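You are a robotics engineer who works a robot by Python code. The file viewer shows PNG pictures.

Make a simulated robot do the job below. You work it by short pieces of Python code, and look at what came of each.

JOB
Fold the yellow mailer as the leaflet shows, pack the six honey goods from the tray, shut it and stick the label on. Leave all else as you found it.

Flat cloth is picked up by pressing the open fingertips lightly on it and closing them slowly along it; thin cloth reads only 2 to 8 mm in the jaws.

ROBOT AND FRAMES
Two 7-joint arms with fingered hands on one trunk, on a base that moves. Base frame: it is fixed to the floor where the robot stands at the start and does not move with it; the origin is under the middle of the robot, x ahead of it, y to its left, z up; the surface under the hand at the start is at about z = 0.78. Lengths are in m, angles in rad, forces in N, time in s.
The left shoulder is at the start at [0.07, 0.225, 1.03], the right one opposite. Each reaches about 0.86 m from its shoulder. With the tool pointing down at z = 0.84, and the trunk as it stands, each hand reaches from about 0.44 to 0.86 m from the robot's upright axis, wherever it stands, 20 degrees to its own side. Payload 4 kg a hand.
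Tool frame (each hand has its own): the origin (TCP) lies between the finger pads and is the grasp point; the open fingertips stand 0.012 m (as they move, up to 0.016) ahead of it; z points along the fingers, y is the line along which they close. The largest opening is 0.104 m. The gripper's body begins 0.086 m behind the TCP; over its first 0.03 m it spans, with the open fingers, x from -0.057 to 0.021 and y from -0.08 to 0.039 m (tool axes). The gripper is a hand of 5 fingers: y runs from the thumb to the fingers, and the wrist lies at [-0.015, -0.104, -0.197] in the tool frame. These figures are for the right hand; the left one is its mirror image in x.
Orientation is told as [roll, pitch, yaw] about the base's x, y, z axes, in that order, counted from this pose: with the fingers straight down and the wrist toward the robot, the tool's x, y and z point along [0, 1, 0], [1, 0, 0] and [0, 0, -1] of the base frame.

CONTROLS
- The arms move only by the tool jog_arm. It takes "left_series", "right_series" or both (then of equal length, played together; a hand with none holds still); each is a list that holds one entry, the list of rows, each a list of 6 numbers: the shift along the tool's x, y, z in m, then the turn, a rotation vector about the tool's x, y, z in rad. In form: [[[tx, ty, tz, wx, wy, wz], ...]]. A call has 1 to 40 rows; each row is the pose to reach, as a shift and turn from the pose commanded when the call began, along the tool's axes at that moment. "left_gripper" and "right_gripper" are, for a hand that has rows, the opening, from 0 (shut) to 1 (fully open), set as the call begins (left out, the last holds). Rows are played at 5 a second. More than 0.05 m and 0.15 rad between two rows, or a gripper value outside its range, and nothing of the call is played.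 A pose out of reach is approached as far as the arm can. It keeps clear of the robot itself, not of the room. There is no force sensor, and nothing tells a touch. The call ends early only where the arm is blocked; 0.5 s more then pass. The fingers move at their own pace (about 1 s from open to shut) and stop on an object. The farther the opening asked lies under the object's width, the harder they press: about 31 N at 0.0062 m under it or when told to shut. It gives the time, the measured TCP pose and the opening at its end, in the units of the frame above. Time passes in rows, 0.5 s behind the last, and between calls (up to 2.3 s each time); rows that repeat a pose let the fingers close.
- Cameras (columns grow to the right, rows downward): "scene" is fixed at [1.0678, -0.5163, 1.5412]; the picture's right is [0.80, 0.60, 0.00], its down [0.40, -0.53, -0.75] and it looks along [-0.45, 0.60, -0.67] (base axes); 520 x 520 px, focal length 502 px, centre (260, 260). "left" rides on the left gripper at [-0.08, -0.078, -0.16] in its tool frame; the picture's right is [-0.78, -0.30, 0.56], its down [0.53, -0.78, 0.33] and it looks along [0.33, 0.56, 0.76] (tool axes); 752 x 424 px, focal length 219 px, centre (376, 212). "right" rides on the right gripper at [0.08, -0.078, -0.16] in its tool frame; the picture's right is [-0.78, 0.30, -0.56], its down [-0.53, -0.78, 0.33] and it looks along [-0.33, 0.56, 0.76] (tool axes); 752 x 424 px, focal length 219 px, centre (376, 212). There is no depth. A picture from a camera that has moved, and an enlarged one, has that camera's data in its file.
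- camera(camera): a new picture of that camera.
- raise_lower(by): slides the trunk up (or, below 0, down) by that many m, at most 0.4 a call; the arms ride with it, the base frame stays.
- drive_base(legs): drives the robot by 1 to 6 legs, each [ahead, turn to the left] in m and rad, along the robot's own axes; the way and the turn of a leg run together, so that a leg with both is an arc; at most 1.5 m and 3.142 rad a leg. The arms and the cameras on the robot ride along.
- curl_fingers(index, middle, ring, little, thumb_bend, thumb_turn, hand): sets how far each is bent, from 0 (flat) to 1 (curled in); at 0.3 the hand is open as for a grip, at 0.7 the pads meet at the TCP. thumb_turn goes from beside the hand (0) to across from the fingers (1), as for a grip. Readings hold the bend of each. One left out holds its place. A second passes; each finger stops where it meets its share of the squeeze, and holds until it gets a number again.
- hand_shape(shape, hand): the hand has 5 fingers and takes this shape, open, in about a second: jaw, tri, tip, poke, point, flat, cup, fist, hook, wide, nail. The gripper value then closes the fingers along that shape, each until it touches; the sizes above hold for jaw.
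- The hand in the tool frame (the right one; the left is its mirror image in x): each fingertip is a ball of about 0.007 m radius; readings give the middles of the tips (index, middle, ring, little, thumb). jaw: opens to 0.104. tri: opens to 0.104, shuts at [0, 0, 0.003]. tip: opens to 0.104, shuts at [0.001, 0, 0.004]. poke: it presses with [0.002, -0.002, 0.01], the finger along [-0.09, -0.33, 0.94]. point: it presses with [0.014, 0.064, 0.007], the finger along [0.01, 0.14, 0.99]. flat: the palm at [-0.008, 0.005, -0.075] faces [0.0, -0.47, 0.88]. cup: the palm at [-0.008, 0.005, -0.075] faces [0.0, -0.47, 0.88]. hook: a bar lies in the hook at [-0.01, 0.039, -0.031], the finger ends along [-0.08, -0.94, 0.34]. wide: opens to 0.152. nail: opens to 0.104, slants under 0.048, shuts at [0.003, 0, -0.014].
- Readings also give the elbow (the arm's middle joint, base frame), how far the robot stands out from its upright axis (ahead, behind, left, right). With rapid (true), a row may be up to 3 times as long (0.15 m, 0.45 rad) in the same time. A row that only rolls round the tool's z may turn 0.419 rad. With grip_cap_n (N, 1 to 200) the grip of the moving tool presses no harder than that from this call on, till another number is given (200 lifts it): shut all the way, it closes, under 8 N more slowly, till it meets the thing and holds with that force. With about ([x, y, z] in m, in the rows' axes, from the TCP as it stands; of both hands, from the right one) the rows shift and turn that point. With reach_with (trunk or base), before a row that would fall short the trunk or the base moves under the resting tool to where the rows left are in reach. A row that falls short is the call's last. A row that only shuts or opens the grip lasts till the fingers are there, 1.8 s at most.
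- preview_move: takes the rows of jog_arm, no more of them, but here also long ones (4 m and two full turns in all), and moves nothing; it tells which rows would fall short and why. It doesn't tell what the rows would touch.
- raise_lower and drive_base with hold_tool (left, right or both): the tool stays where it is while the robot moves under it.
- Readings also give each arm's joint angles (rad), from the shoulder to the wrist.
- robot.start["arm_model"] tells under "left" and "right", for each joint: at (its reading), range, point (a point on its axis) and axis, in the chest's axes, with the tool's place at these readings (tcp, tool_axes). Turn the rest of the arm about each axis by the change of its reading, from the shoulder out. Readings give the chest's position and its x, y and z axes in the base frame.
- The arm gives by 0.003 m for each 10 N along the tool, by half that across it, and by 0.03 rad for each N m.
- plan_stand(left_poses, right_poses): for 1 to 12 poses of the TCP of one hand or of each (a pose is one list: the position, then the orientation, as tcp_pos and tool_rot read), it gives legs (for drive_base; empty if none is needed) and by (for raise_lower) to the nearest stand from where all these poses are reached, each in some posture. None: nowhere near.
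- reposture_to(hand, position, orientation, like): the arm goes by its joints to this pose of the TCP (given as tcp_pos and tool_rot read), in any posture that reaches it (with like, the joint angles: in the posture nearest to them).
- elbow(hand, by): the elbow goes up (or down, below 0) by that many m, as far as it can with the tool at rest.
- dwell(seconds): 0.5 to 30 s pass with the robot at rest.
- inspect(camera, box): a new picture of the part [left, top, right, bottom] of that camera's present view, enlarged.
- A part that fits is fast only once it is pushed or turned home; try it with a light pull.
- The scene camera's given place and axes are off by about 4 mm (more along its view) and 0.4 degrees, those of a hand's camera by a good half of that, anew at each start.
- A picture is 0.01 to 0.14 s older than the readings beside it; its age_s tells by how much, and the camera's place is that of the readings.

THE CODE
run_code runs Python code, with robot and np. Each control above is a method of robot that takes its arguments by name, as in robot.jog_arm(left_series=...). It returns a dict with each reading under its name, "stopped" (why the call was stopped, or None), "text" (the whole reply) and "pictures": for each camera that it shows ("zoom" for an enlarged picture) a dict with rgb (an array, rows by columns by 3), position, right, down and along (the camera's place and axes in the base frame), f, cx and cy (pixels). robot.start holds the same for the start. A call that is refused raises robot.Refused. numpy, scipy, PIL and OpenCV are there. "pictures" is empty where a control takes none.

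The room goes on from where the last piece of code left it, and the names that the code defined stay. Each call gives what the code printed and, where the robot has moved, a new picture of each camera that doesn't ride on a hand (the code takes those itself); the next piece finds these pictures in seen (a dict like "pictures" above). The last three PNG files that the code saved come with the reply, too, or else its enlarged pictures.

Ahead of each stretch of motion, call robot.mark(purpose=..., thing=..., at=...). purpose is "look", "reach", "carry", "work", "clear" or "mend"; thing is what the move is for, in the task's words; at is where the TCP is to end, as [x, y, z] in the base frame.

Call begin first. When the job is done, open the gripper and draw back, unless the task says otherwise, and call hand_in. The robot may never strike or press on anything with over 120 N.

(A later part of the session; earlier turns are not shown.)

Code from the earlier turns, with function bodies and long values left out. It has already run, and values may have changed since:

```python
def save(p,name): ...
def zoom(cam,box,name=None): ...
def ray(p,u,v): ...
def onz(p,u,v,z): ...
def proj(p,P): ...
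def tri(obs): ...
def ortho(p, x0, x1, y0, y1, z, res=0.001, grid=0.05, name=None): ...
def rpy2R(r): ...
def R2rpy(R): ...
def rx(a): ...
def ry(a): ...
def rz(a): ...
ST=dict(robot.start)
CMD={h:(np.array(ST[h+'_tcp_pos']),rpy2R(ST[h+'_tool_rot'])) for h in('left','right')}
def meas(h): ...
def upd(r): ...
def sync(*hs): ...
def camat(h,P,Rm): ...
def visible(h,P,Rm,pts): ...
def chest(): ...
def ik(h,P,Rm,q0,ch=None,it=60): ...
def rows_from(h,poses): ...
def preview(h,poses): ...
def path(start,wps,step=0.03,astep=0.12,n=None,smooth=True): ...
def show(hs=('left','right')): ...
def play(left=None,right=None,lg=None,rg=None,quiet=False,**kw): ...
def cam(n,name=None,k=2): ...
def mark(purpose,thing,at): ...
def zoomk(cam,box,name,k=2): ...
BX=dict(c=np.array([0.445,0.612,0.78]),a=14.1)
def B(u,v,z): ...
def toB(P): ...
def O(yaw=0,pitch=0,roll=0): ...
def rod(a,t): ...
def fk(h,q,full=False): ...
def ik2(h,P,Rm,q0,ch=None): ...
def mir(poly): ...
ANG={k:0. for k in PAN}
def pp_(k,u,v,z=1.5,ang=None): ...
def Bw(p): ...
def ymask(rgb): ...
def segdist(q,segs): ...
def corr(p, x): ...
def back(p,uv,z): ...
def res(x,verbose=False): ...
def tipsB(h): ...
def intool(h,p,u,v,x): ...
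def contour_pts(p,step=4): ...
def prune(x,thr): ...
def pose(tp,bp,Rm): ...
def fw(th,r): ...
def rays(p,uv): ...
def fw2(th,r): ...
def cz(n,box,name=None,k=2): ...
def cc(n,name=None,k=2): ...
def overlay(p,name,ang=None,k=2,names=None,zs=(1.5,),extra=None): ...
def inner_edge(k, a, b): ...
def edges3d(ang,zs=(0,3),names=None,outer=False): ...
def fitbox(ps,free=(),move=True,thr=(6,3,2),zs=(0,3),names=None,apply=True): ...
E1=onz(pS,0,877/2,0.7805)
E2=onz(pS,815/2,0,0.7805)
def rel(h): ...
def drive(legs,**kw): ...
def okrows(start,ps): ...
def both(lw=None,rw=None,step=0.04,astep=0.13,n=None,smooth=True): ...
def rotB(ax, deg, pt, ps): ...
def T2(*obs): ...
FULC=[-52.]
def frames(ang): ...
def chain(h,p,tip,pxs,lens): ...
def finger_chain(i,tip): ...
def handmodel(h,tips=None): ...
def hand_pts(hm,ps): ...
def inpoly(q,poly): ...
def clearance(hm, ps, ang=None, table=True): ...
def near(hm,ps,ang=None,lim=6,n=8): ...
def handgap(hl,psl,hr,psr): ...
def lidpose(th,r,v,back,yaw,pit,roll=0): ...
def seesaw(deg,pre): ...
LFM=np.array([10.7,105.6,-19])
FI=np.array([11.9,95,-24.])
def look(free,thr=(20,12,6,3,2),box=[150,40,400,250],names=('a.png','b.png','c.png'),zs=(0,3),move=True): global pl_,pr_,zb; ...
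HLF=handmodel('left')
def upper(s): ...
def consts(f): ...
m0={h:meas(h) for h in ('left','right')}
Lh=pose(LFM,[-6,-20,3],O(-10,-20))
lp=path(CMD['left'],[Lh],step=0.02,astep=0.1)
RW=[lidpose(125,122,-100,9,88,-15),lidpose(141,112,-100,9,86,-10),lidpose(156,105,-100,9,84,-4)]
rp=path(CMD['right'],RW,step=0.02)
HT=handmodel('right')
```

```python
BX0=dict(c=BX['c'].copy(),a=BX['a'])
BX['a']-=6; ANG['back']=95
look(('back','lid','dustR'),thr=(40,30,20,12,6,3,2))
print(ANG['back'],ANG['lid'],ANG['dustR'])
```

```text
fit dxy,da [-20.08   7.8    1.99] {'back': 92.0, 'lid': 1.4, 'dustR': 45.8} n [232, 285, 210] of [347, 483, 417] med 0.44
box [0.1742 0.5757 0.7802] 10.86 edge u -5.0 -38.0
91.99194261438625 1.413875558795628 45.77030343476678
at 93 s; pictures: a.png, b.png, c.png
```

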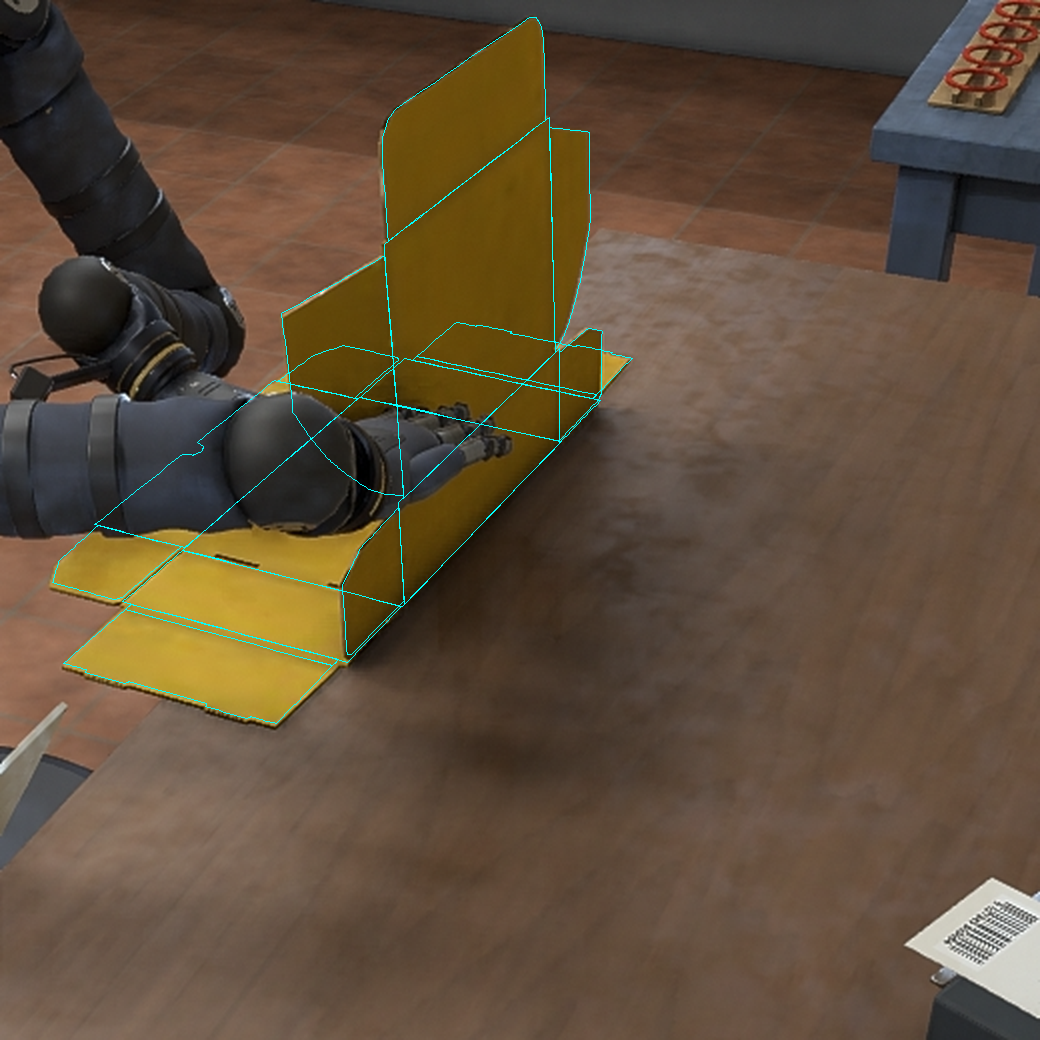

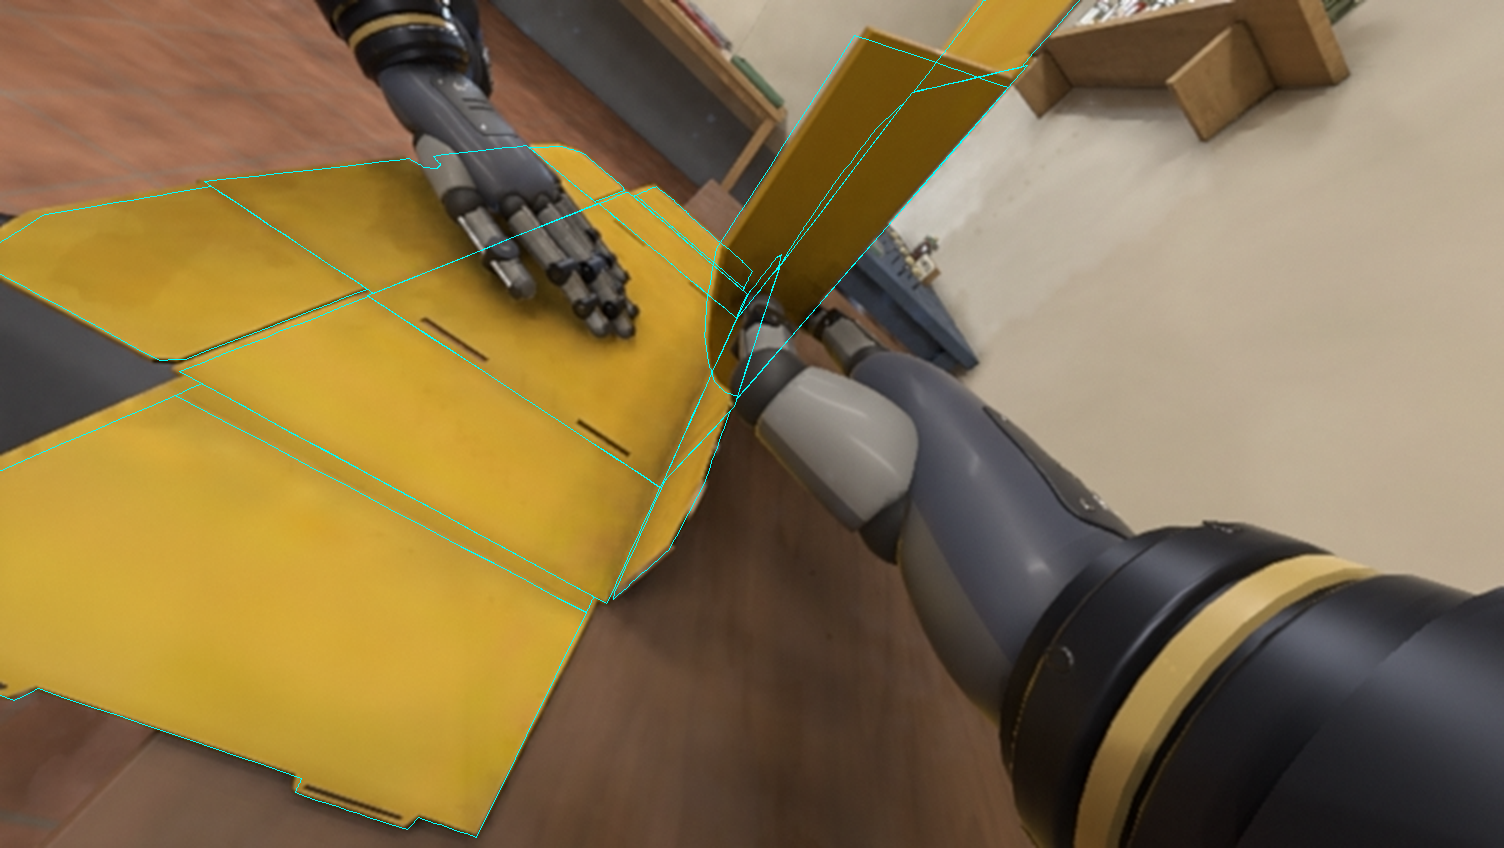

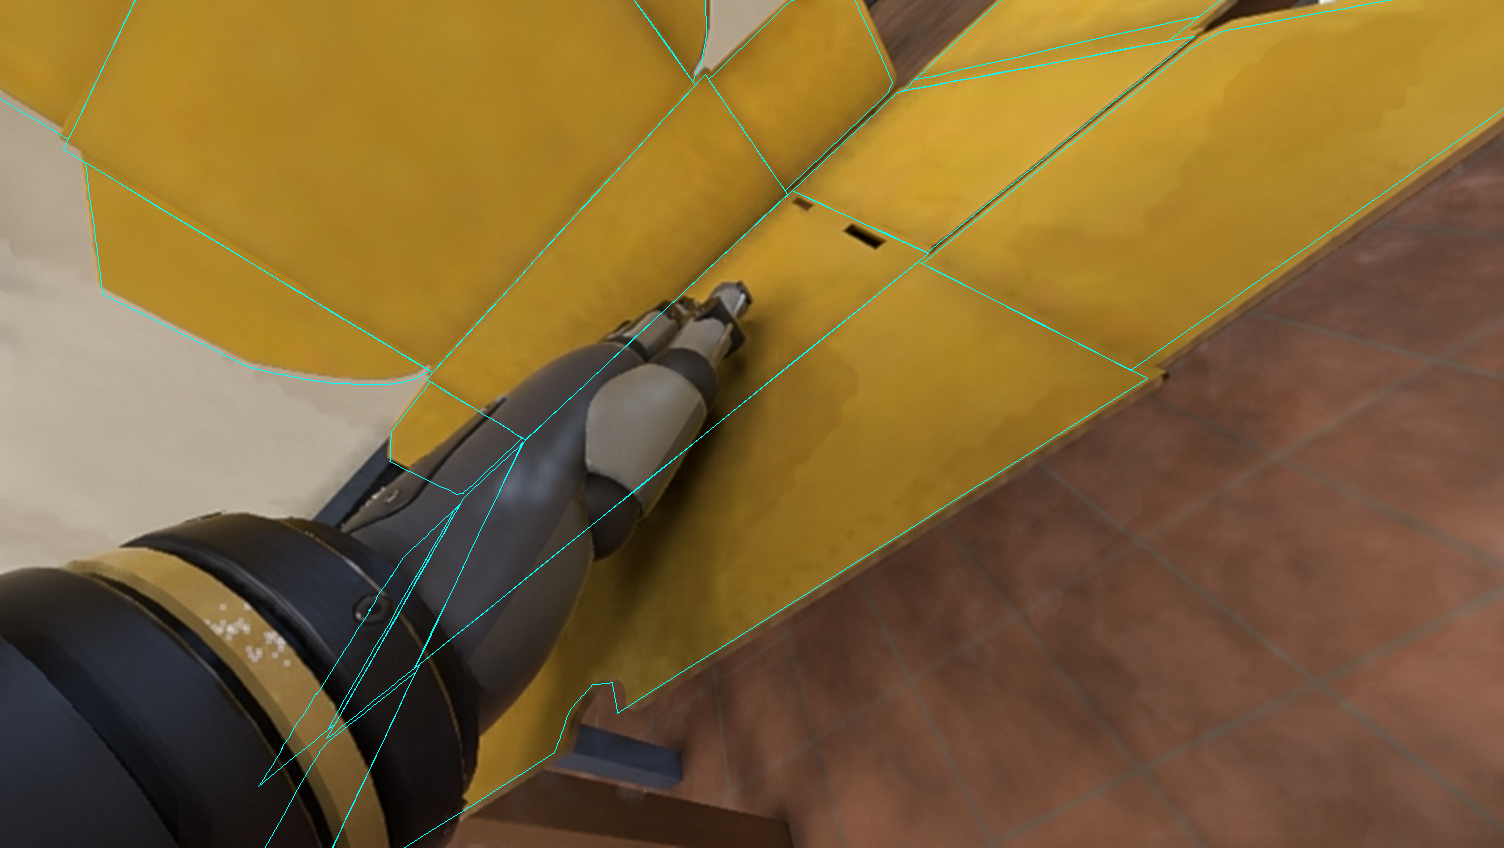

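```python
print(tipsB('left'))
Lm=meas('left')
for th in (145,148,150,152,154,156):
    a=dict(ANG); a['back']=th; a['lid']=0
    c=clearance(HLF,Lm,a) if False else None
    s_=near(HLF,Lm,a,lim=14,n=30)
    print(th,' '.join(x for x in s_.split() if any(k in x for k in ('lid','tuck','dust','-back'))))
for du in (-10,-15,-20):
    ps=(Lm[0]+ (B(du,0,0)-B(0,0,0)),Lm[1])
    a=dict(ANG); a['back']=155; a['lid']=0
    s_=near(HLF,ps,a,lim=14,n=30)
    print(du,' '.join(x for x in s_.split() if any(k in x for k in ('lid','tuck','dust','-back'))))
print(toB(E1),toB(E2))
```

```text
[[ -0.6767 -53.1288  11.6136]
 [ 12.5441 -31.6897   7.6334]
 [  6.1165  -7.7871   9.9361]
 [-15.0509  16.6623  14.801 ]
 [-47.1322 -76.3886  18.2041]]
145 
148 
150 
152 ringP-lid:11i ringM-lid:11i ringD-lid:14i
154 ringP-lid:7i ringM-lid:7i middleP-lid:10i middleM-lid:10i ringD-lid:11i middleD-lid:12i indexP-lid:12i indexM-lid:12i littleP-lid:13i littleM-lid:13i middleD-back:14i
156 ringP-lid:3i ringM-lid:3i wrist-tuck:5i middleP-lid:6i middleM-lid:6i indexP-lid:7i indexM-lid:7i ringD-lid:7i middleD-lid:8i littleP-lid:9i littleM-lid:9i indexD-lid:11i middleD-back:11i littleD-lid:12i middleM-back:13i palm-lid:13i
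-10 ringP-lid:9i ringM-lid:9i middleP-lid:12i middleM-lid:12i ringD-lid:13i indexP-lid:14i indexM-lid:14i
-15 ringP-lid:11i ringM-lid:11i
-20 ringP-lid:13i ringM-lid:13i
[  -5.0463 -236.1146    0.3   ] [-38.234  294.5116   0.3   ]
at 93 s; pictures: none, as the robot has not moved
```

```python
Lh=(CMD['left'][0]+np.array([0,0,-0.003]),CMD['left'][1])
RW=[lidpose(108,128,-98,9,91,-19),lidpose(125,122,-98,9,89,-15),lidpose(141,112,-98,9,87,-10),lidpose(156,105,-98,9,85,-4)]
rp=path(CMD['right'],RW,step=0.02)
print(len(rp),preview('right',rp))
print(toB(CMD['right'][0]+CMD['right'][1]@np.array(FI)/1000))
mark('work','mailer back wall',rp[-1][0])
play(left=[Lh],right=[CMD['right']]+rp)
ANG['back']=154
look(('back','lid','dustR'))
print(ANG['back'],ANG['lid'],ANG['dustR']); print(tipsB('right'),tipsB('left'))
```

```text
7 every row is in reach
right fingertips at the last pose, as now bent (base frame): [[0.189, 0.48, 0.833], [0.21, 0.494, 0.831], [0.232, 0.487, 0.833], [0.257, 0.466, 0.843], [0.162, 0.425, 0.855]]
[  88.1111 -107.6979  128.7788]
left tcp [0.1022 0.5292 0.7305] rpy [  0.4 -21.3   4.5] err mm [0.  0.7 4.3] deg [ 0.5 -1.3 -0.3] gap 0.0002 q [ 0.39  0.3  -1.1   2.24 -0.35 -1.56  0.94]
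right tcp [0.2108 0.389  0.8081] rpy [ 0.  -6.  94.9] err mm [1.2 1.8 6. ] deg [ 2.   0.2 -1. ] gap 0.0506 q [ 1.44  1.02 -1.52  1.78  2.02 -0.95 -0.82]
fit dxy,da [-1.08 -1.14 -0.04] {'back': 143.8, 'lid': 16.5, 'dustR': 37.0} n [184, 281, 143] of [280, 349, 226] med 0.36
box [0.1732 0.5746 0.7802] 10.82 edge u -4.0 -37.0
143.75596376006285 16.456098809589893 36.968282049203786
[[   0.2516  -93.4422   64.7807]
 [  24.7023  -85.5227   60.4377]
 [  43.2457  -96.696    62.7959]
 [  65.2613 -123.7798   72.6893]
 [ -37.637  -143.5513   82.797 ]] [[  1.0719 -52.8211   8.8223]
 [ 14.1851 -30.1966   7.4211]
 [  7.2238  -7.5157   8.2   ]
 [-14.4524  17.0489  11.781 ]
 [-46.8165 -75.9186  14.7605]]
at 96 s; pictures: scene, a.png, b.png, c.png
```

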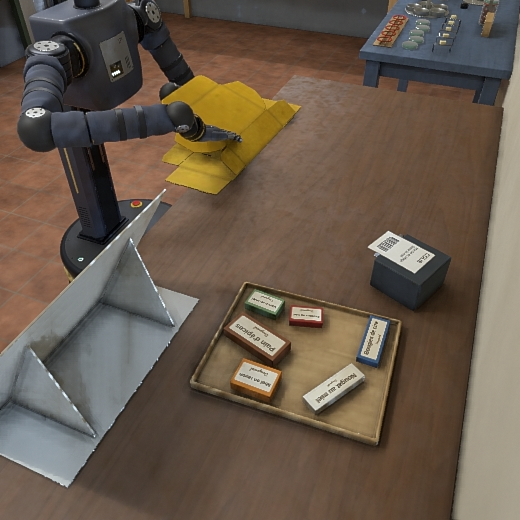

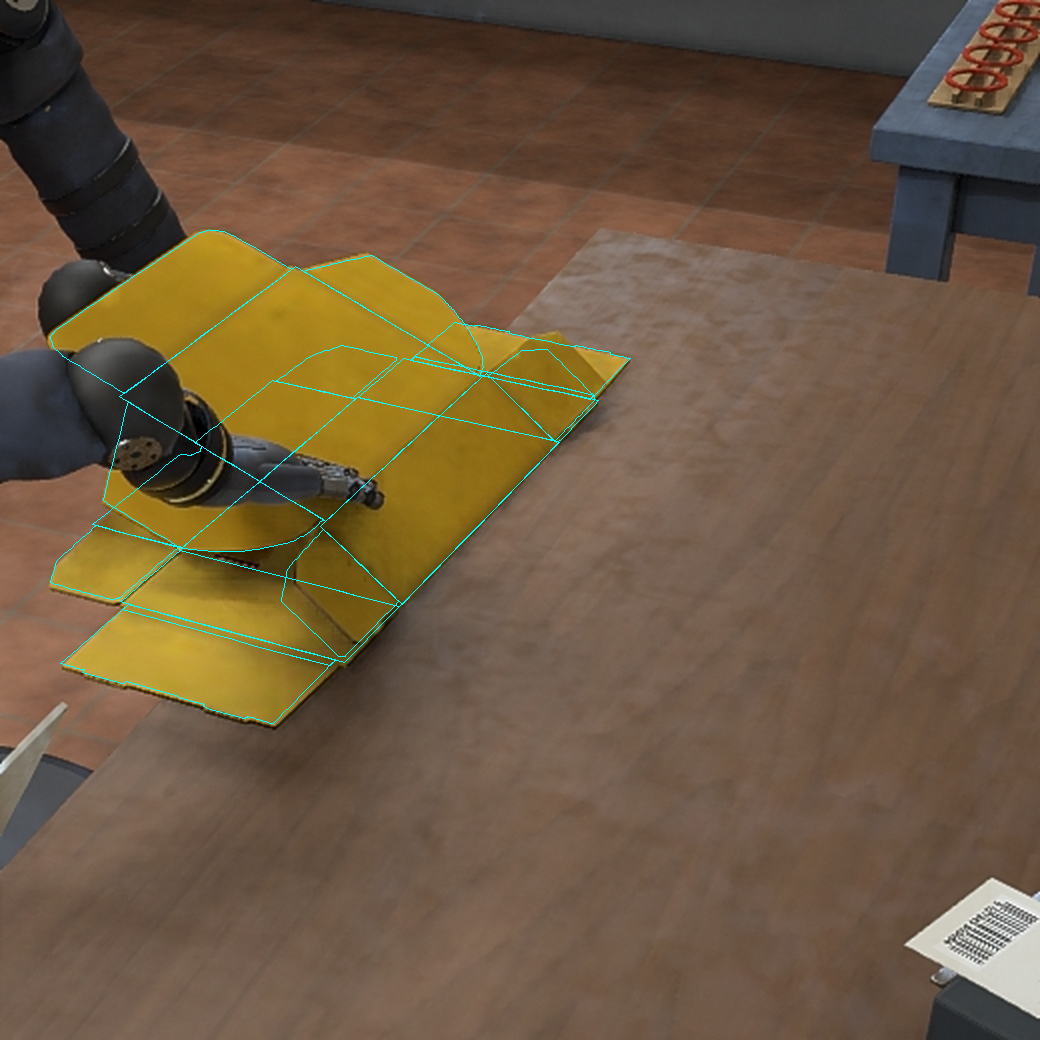

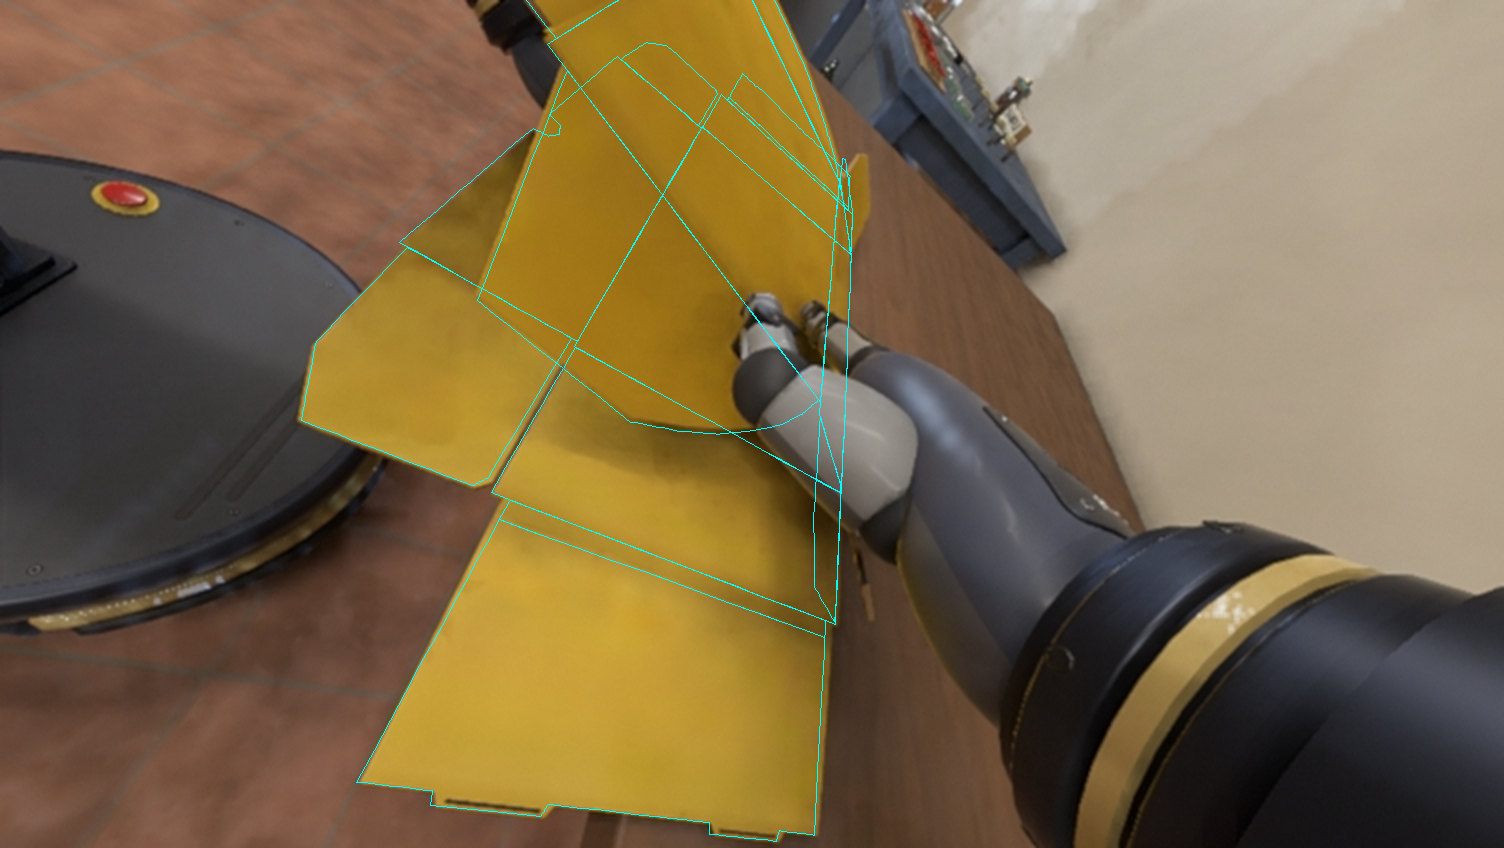

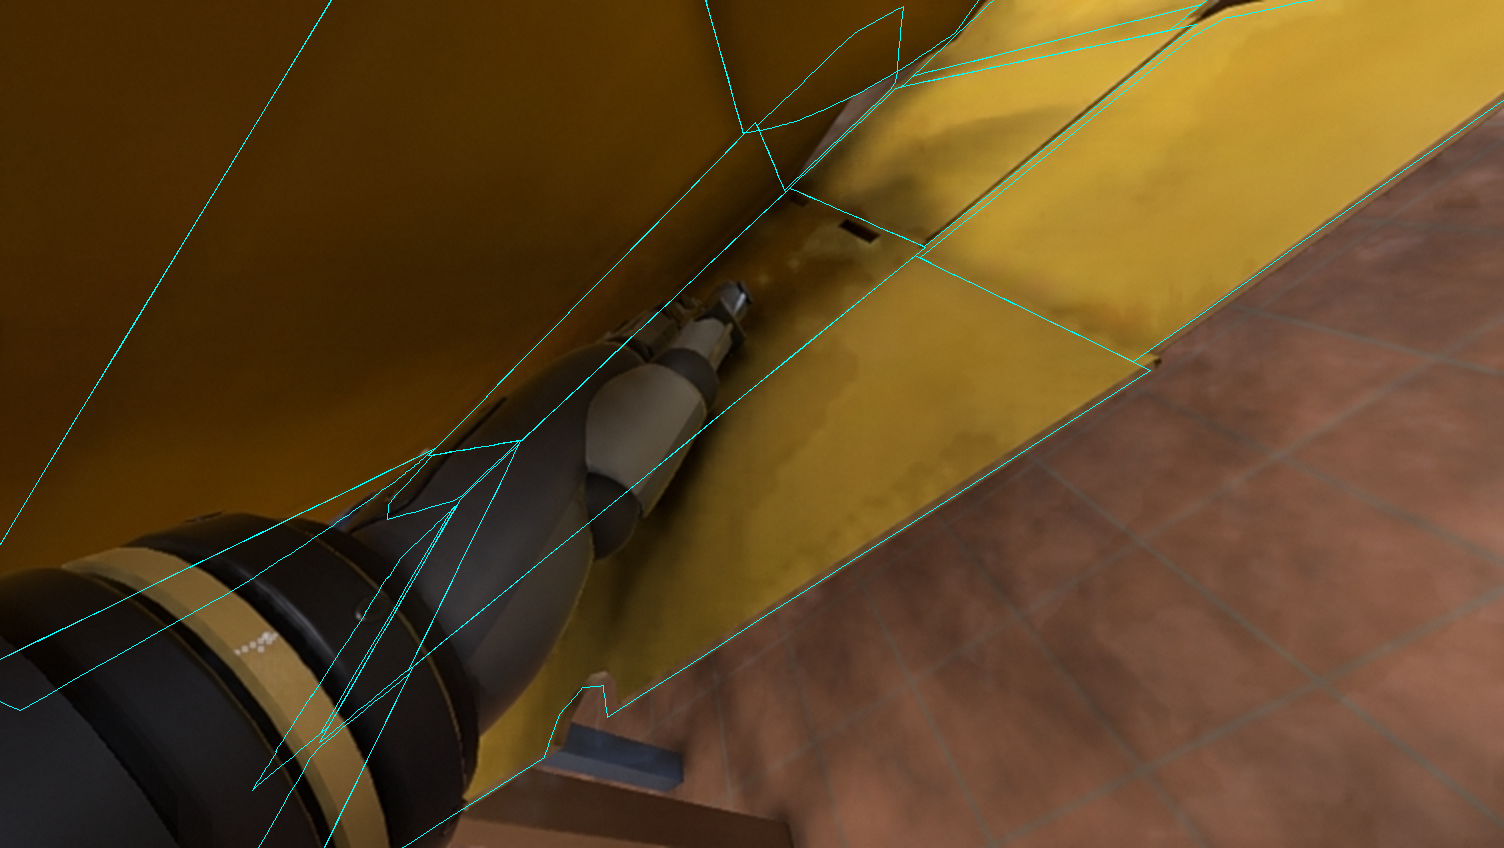

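```python
ANG['earBR']=-10; ANG['earBL']=-10
look(('back','lid','dustR','earBR','earBL'),thr=(12,6,3,2),box=[180,110,320,210])
print({k:round(float(v),1) for k,v in ANG.items()})
```

```text
fit dxy,da [-0.12  0.07  0.05] {'back': 142.7, 'lid': 18.3, 'dustR': 37.4, 'earBR': -11.7, 'earBL': -12.5} n [249, 288, 142] of [415, 347, 226] med 0.35
box [0.173  0.5746 0.7802] 10.87 edge u -4.0 -37.0
{'base': 0.0, 'front': 0.0, 'back': 142.7, 'lid': 18.3, 'tuck': 0.0, 'earFR': 0.0, 'earBR': -11.7, 'outR': 0.0, 'stripR': 0.0, 'inR': 0.0, 'dustR': 37.4, 'earFL': 0.0, 'earBL': -12.5, 'outL': 0.0, 'stripL': 0.0, 'inL': 0.0, 'dustL': 0.0, 'tilt': 0.0, 'roll': 0.0}
at 96 s; pictures: a.png, b.png, c.png
```

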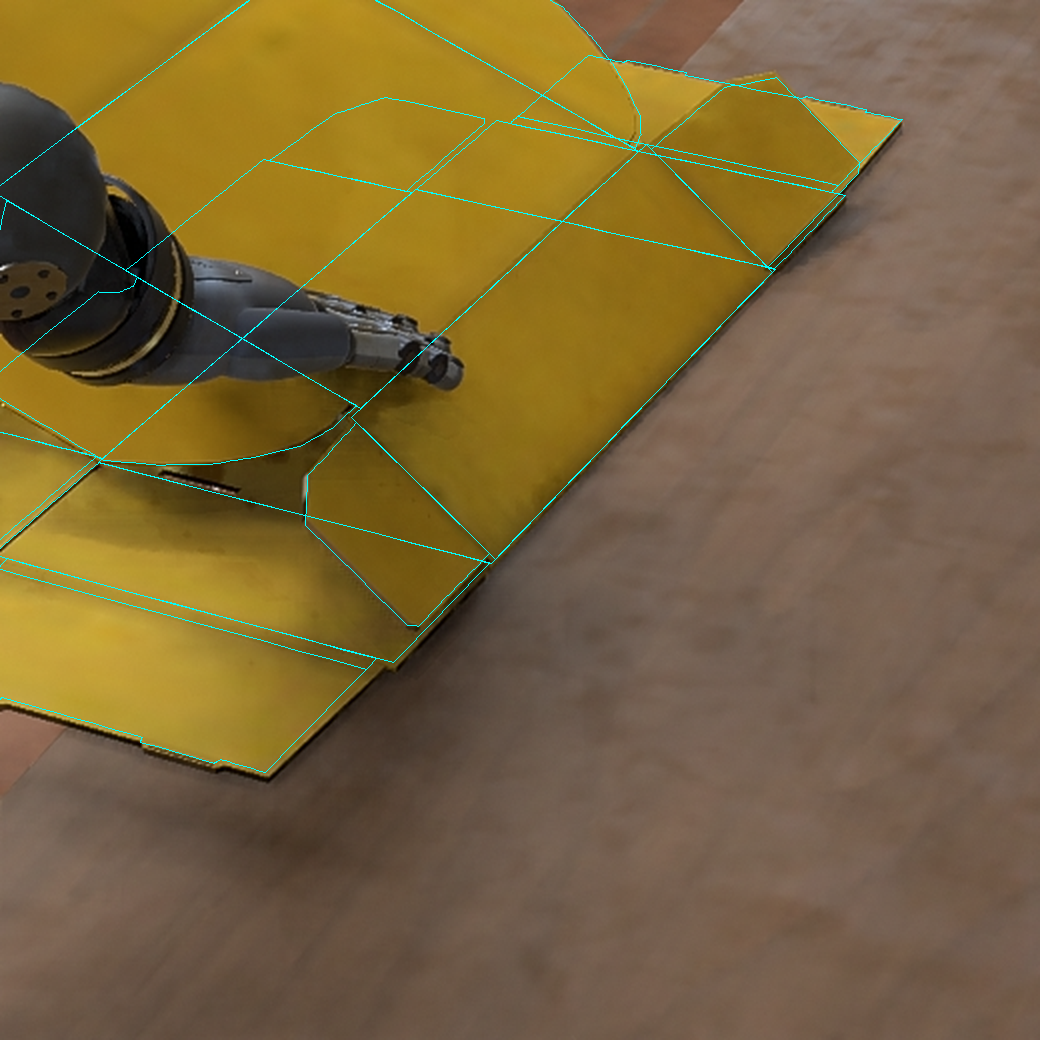

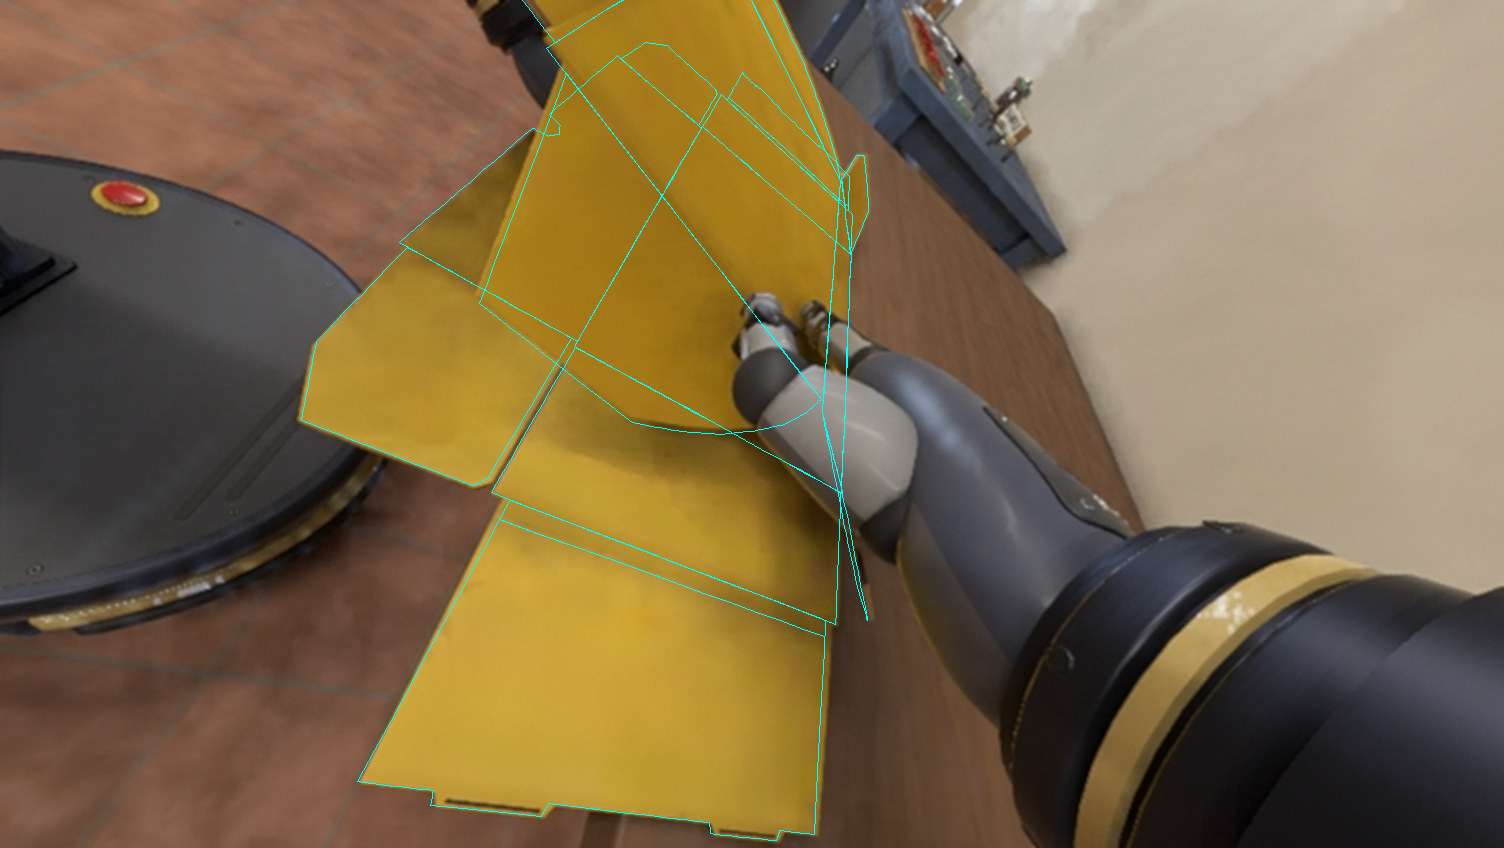

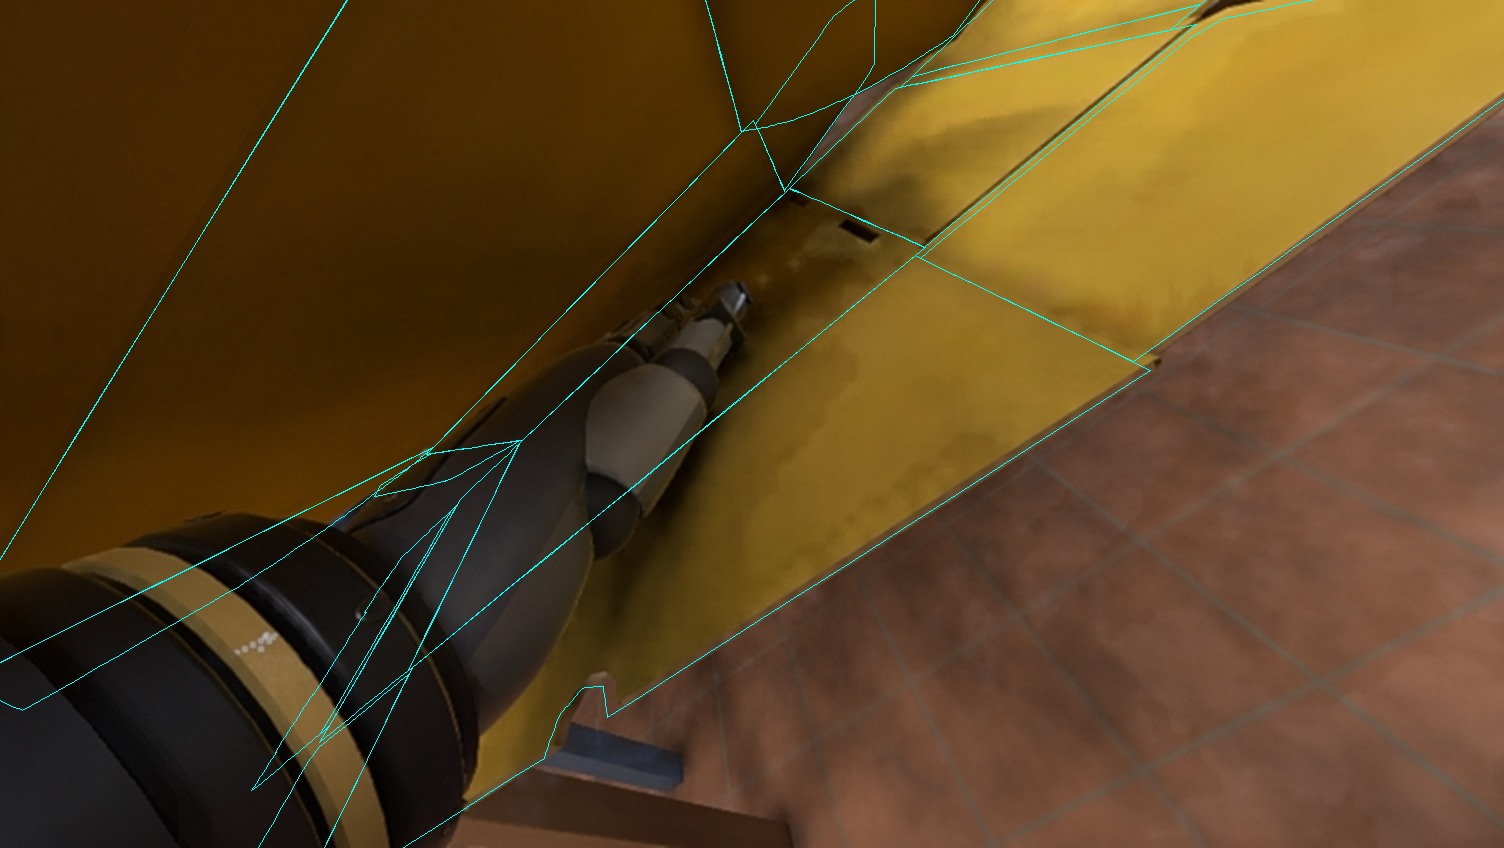

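```python
import inspect as _i
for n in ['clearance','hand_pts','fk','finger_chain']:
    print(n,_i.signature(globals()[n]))
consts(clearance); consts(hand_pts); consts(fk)
RW=[lidpose(141,112,-98,9,87,-10),lidpose(122,122,-98,9,87,-15),lidpose(100,130,-100,9,86,-20),lidpose(84,130,-104,10,84,-22),lidpose(74,128,-112,11,82,-22)]
rp=path(CMD['right'],RW,step=0.025)
print(len(rp),preview('right',rp))
HT=handmodel('right')
for th,ps in zip((141,122,100,84,80),RW):
    a=dict(ANG); a['back']=th; a['lid']=0; a['dustR']=40; a['earBR']=-5
    print(th,near(HT,ps,a,lim=12))
print([ (c[0],np.round(c[1]),np.round(c[2]),c[3]) for c in HT][:3])
```

```text
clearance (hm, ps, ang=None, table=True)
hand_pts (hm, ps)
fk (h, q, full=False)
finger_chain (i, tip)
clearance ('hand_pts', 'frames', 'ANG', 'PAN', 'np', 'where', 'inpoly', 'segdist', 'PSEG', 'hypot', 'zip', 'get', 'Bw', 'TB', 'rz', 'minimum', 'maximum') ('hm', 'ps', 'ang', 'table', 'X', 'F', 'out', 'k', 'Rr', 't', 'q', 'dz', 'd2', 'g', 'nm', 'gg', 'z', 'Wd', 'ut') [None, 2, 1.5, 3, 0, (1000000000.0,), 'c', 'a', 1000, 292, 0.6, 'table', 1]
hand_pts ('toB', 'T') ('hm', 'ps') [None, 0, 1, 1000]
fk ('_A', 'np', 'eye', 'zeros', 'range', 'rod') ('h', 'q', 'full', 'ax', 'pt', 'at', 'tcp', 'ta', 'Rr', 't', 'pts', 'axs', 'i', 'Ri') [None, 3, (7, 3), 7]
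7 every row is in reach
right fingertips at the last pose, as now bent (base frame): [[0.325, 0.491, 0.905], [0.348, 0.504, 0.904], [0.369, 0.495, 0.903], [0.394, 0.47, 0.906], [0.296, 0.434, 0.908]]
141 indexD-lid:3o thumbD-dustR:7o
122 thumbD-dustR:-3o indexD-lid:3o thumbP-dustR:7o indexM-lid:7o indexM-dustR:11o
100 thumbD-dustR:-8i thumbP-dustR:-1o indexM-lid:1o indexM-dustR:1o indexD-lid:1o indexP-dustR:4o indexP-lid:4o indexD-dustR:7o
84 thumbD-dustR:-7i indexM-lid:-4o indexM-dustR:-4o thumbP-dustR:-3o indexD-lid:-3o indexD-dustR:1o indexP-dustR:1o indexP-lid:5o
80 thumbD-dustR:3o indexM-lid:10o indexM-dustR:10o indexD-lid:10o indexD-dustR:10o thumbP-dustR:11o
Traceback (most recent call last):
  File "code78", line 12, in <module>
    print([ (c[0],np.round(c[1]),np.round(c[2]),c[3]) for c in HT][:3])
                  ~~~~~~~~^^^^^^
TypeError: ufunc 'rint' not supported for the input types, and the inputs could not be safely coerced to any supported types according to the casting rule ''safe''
at 96 s; pictures: scene
```

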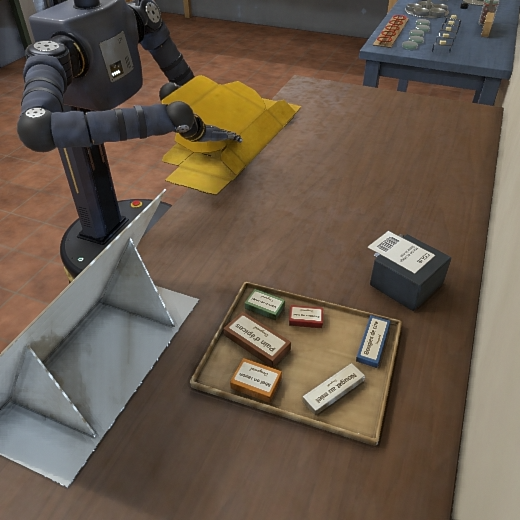

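```python
RW=[lidpose(141,112,-98,9,88,-10),lidpose(122,122,-98,9,90,-15),lidpose(100,128,-102,9,92,-20),lidpose(85,126,-108,10,93,-22),lidpose(74,122,-118,11,92,-22),lidpose(68,118,-140,11,88,-22)]
rp=path(CMD['right'],RW,step=0.025)
t=preview('right',rp); print(len(rp),t)
if t.startswith('every row'):
    mark('clear','mailer back wall',rp[-1][0])
    play(right=rp)
    ANG.update(back=80,lid=3,earBR=-3,earBL=-3,dustR=38)
    look(('back','lid','dustR','earBR','earBL'),thr=(30,20,12,6,3,2))
    print({k:round(float(v),1) for k,v in ANG.items()})
```

```text
8 every row is in reach
right fingertips at the last pose, as now bent (base frame): [[0.339, 0.465, 0.89], [0.36, 0.48, 0.889], [0.382, 0.474, 0.888], [0.409, 0.452, 0.891], [0.316, 0.405, 0.893]]
right tcp [0.3634 0.3875 0.827 ] rpy [  0.1 -21.9  99. ] err mm [ 0.4 -0.1 -2.1] deg [-0.1  0.1  0.2] gap 0.0498 q [ 1.38  0.65 -1.35  0.82  2.4  -1.34 -1.46]
fit dxy,da [-0.45  0.56  0.11] {'back': 61.7, 'lid': 23.7, 'dustR': 46.4, 'earBR': 2.0, 'earBL': 0.5} n [99, 207, 168] of [243, 474, 325] med 0.46
box [0.1726 0.5752 0.7802] 10.98 edge u -4.0 -36.0
{'base': 0.0, 'front': 0.0, 'back': 61.7, 'lid': 23.7, 'tuck': 0.0, 'earFR': 0.0, 'earBR': 2.0, 'outR': 0.0, 'stripR': 0.0, 'inR': 0.0, 'dustR': 46.4, 'earFL': 0.0, 'earBL': 0.5, 'outL': 0.0, 'stripL': 0.0, 'inL': 0.0, 'dustL': 0.0, 'tilt': 0.0, 'roll': 0.0}
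at 99 s; pictures: scene, a.png, b.png, c.png
```

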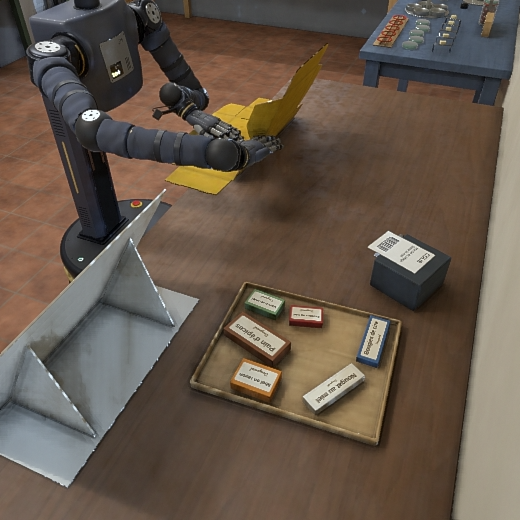

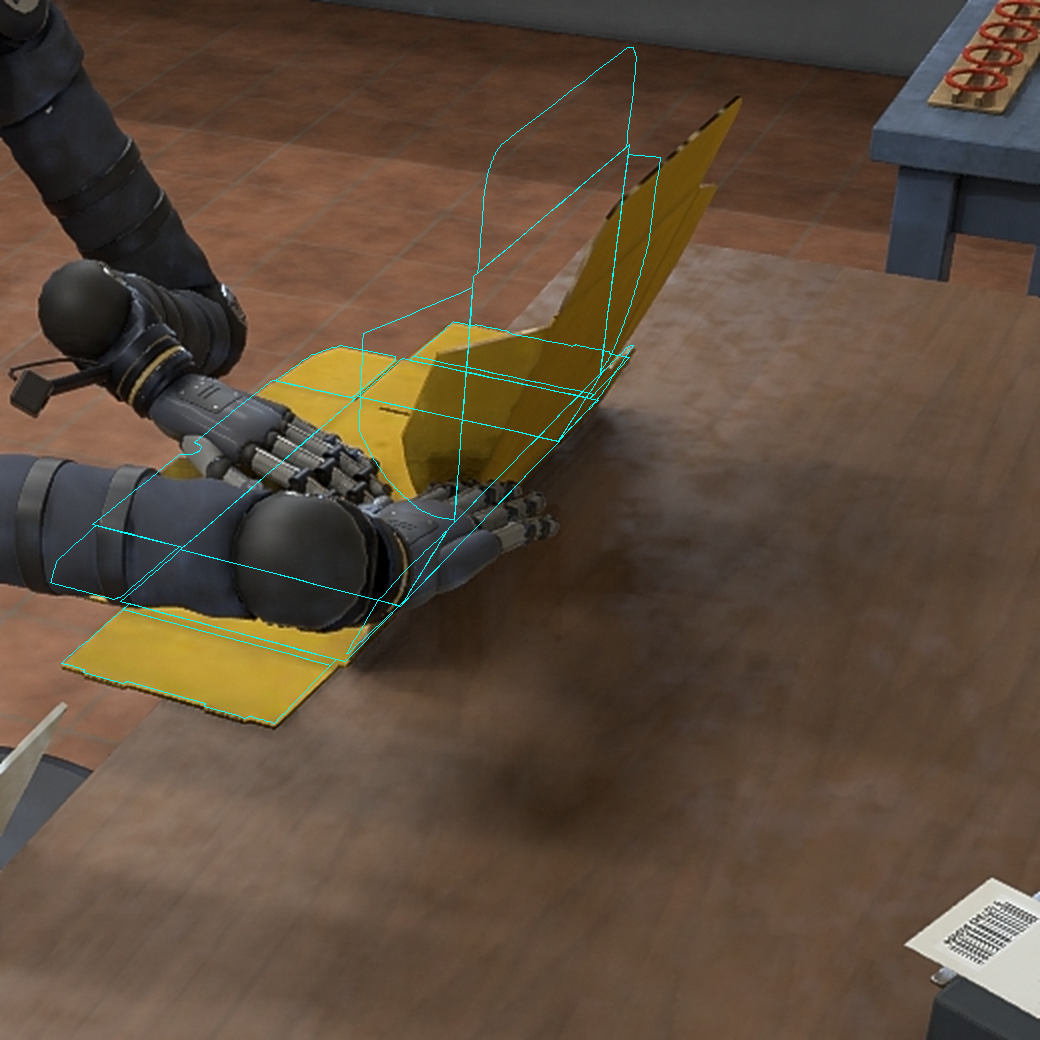

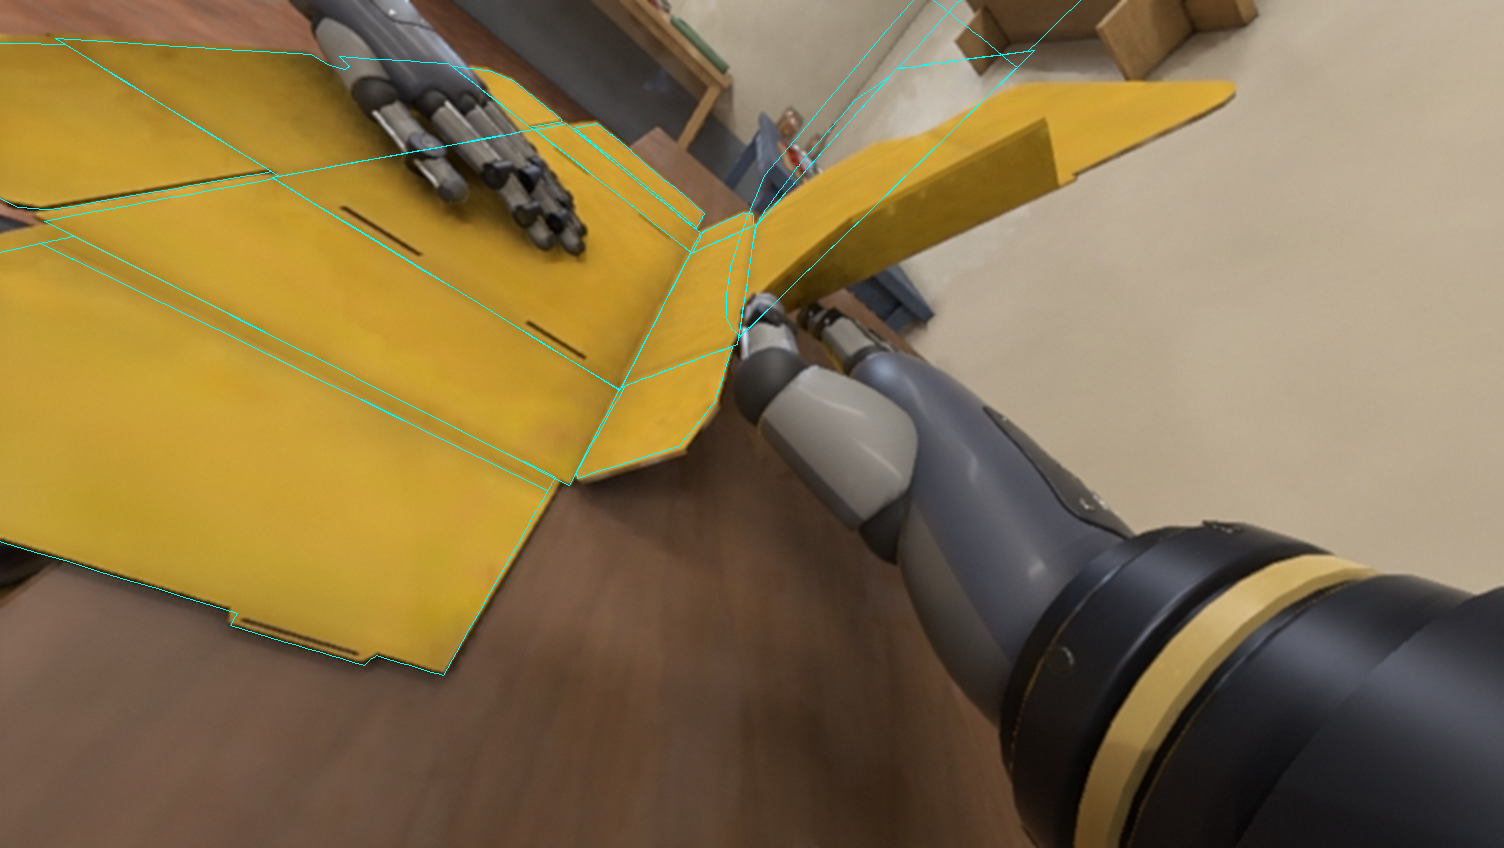

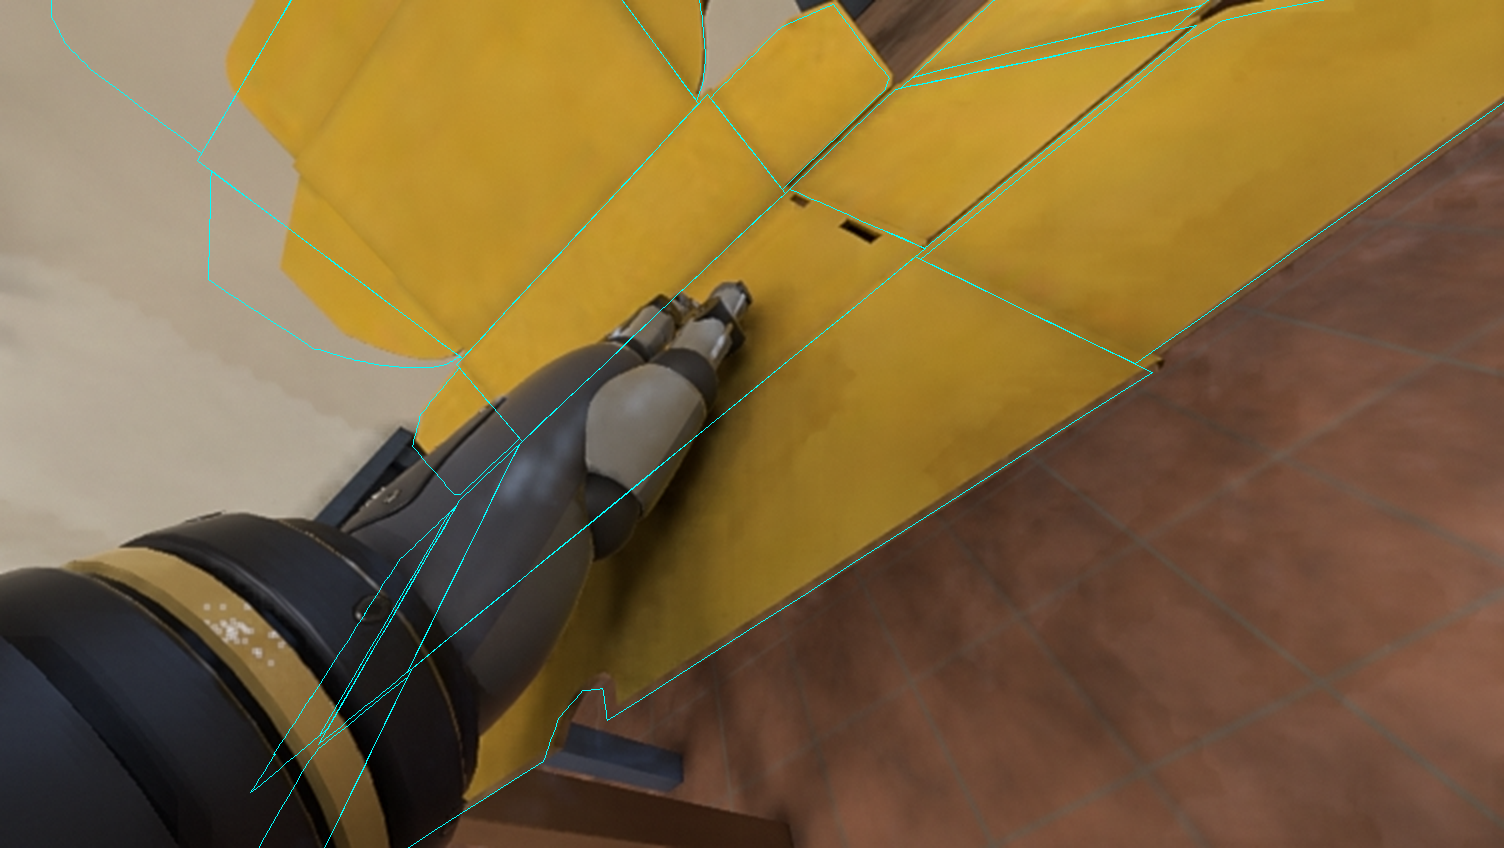

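```python
ANG.update(back=62,lid=2,earBR=0,earBL=0,dustR=40)
look(('back','lid','dustR','earBR','earBL'),thr=(30,20,12,6,3,2))
print({k:round(float(v),1) for k,v in ANG.items()})
print(near(handmodel('right'),meas('right'),ANG,lim=15))
print(type(HT),len(HT),[type(x) for x in HT], HT[0][:3], HT[1][:3], HT[2][:3])
```

```text
fit dxy,da [ 0.08  0.01 -0.01] {'back': 62.2, 'lid': 4.0, 'dustR': 32.5, 'earBR': 1.9, 'earBL': 0.1} n [163, 314, 211] of [245, 479, 423] med 0.41
box [0.1727 0.5752 0.7802] 10.96 edge u -4.0 -36.0
{'base': 0.0, 'front': 0.0, 'back': 62.2, 'lid': 4.0, 'tuck': 0.0, 'earFR': 0.0, 'earBR': 1.9, 'outR': 0.0, 'stripR': 0.0, 'inR': 0.0, 'dustR': 32.5, 'earFL': 0.0, 'earBL': 0.1, 'outL': 0.0, 'stripL': 0.0, 'inL': 0.0, 'dustL': 0.0, 'tilt': 0.0, 'roll': 0.0}
indexD-dustR:2o indexM-dustR:4o indexD-lid:8o indexP-dustR:10o
<class 'tuple'> 3 [<class 'list'>, <class 'numpy.ndarray'>, <class 'numpy.ndarray'>] ['indexP', 'indexP', 'indexP'] [[ 14.      32.     -83.    ]
 [ 13.7162  42.1591 -77.6183]
 [ 13.4323  52.3181 -72.2366]] [10.    9.75  9.5 ]
at 99 s; pictures: a.png, b.png, c.png
```

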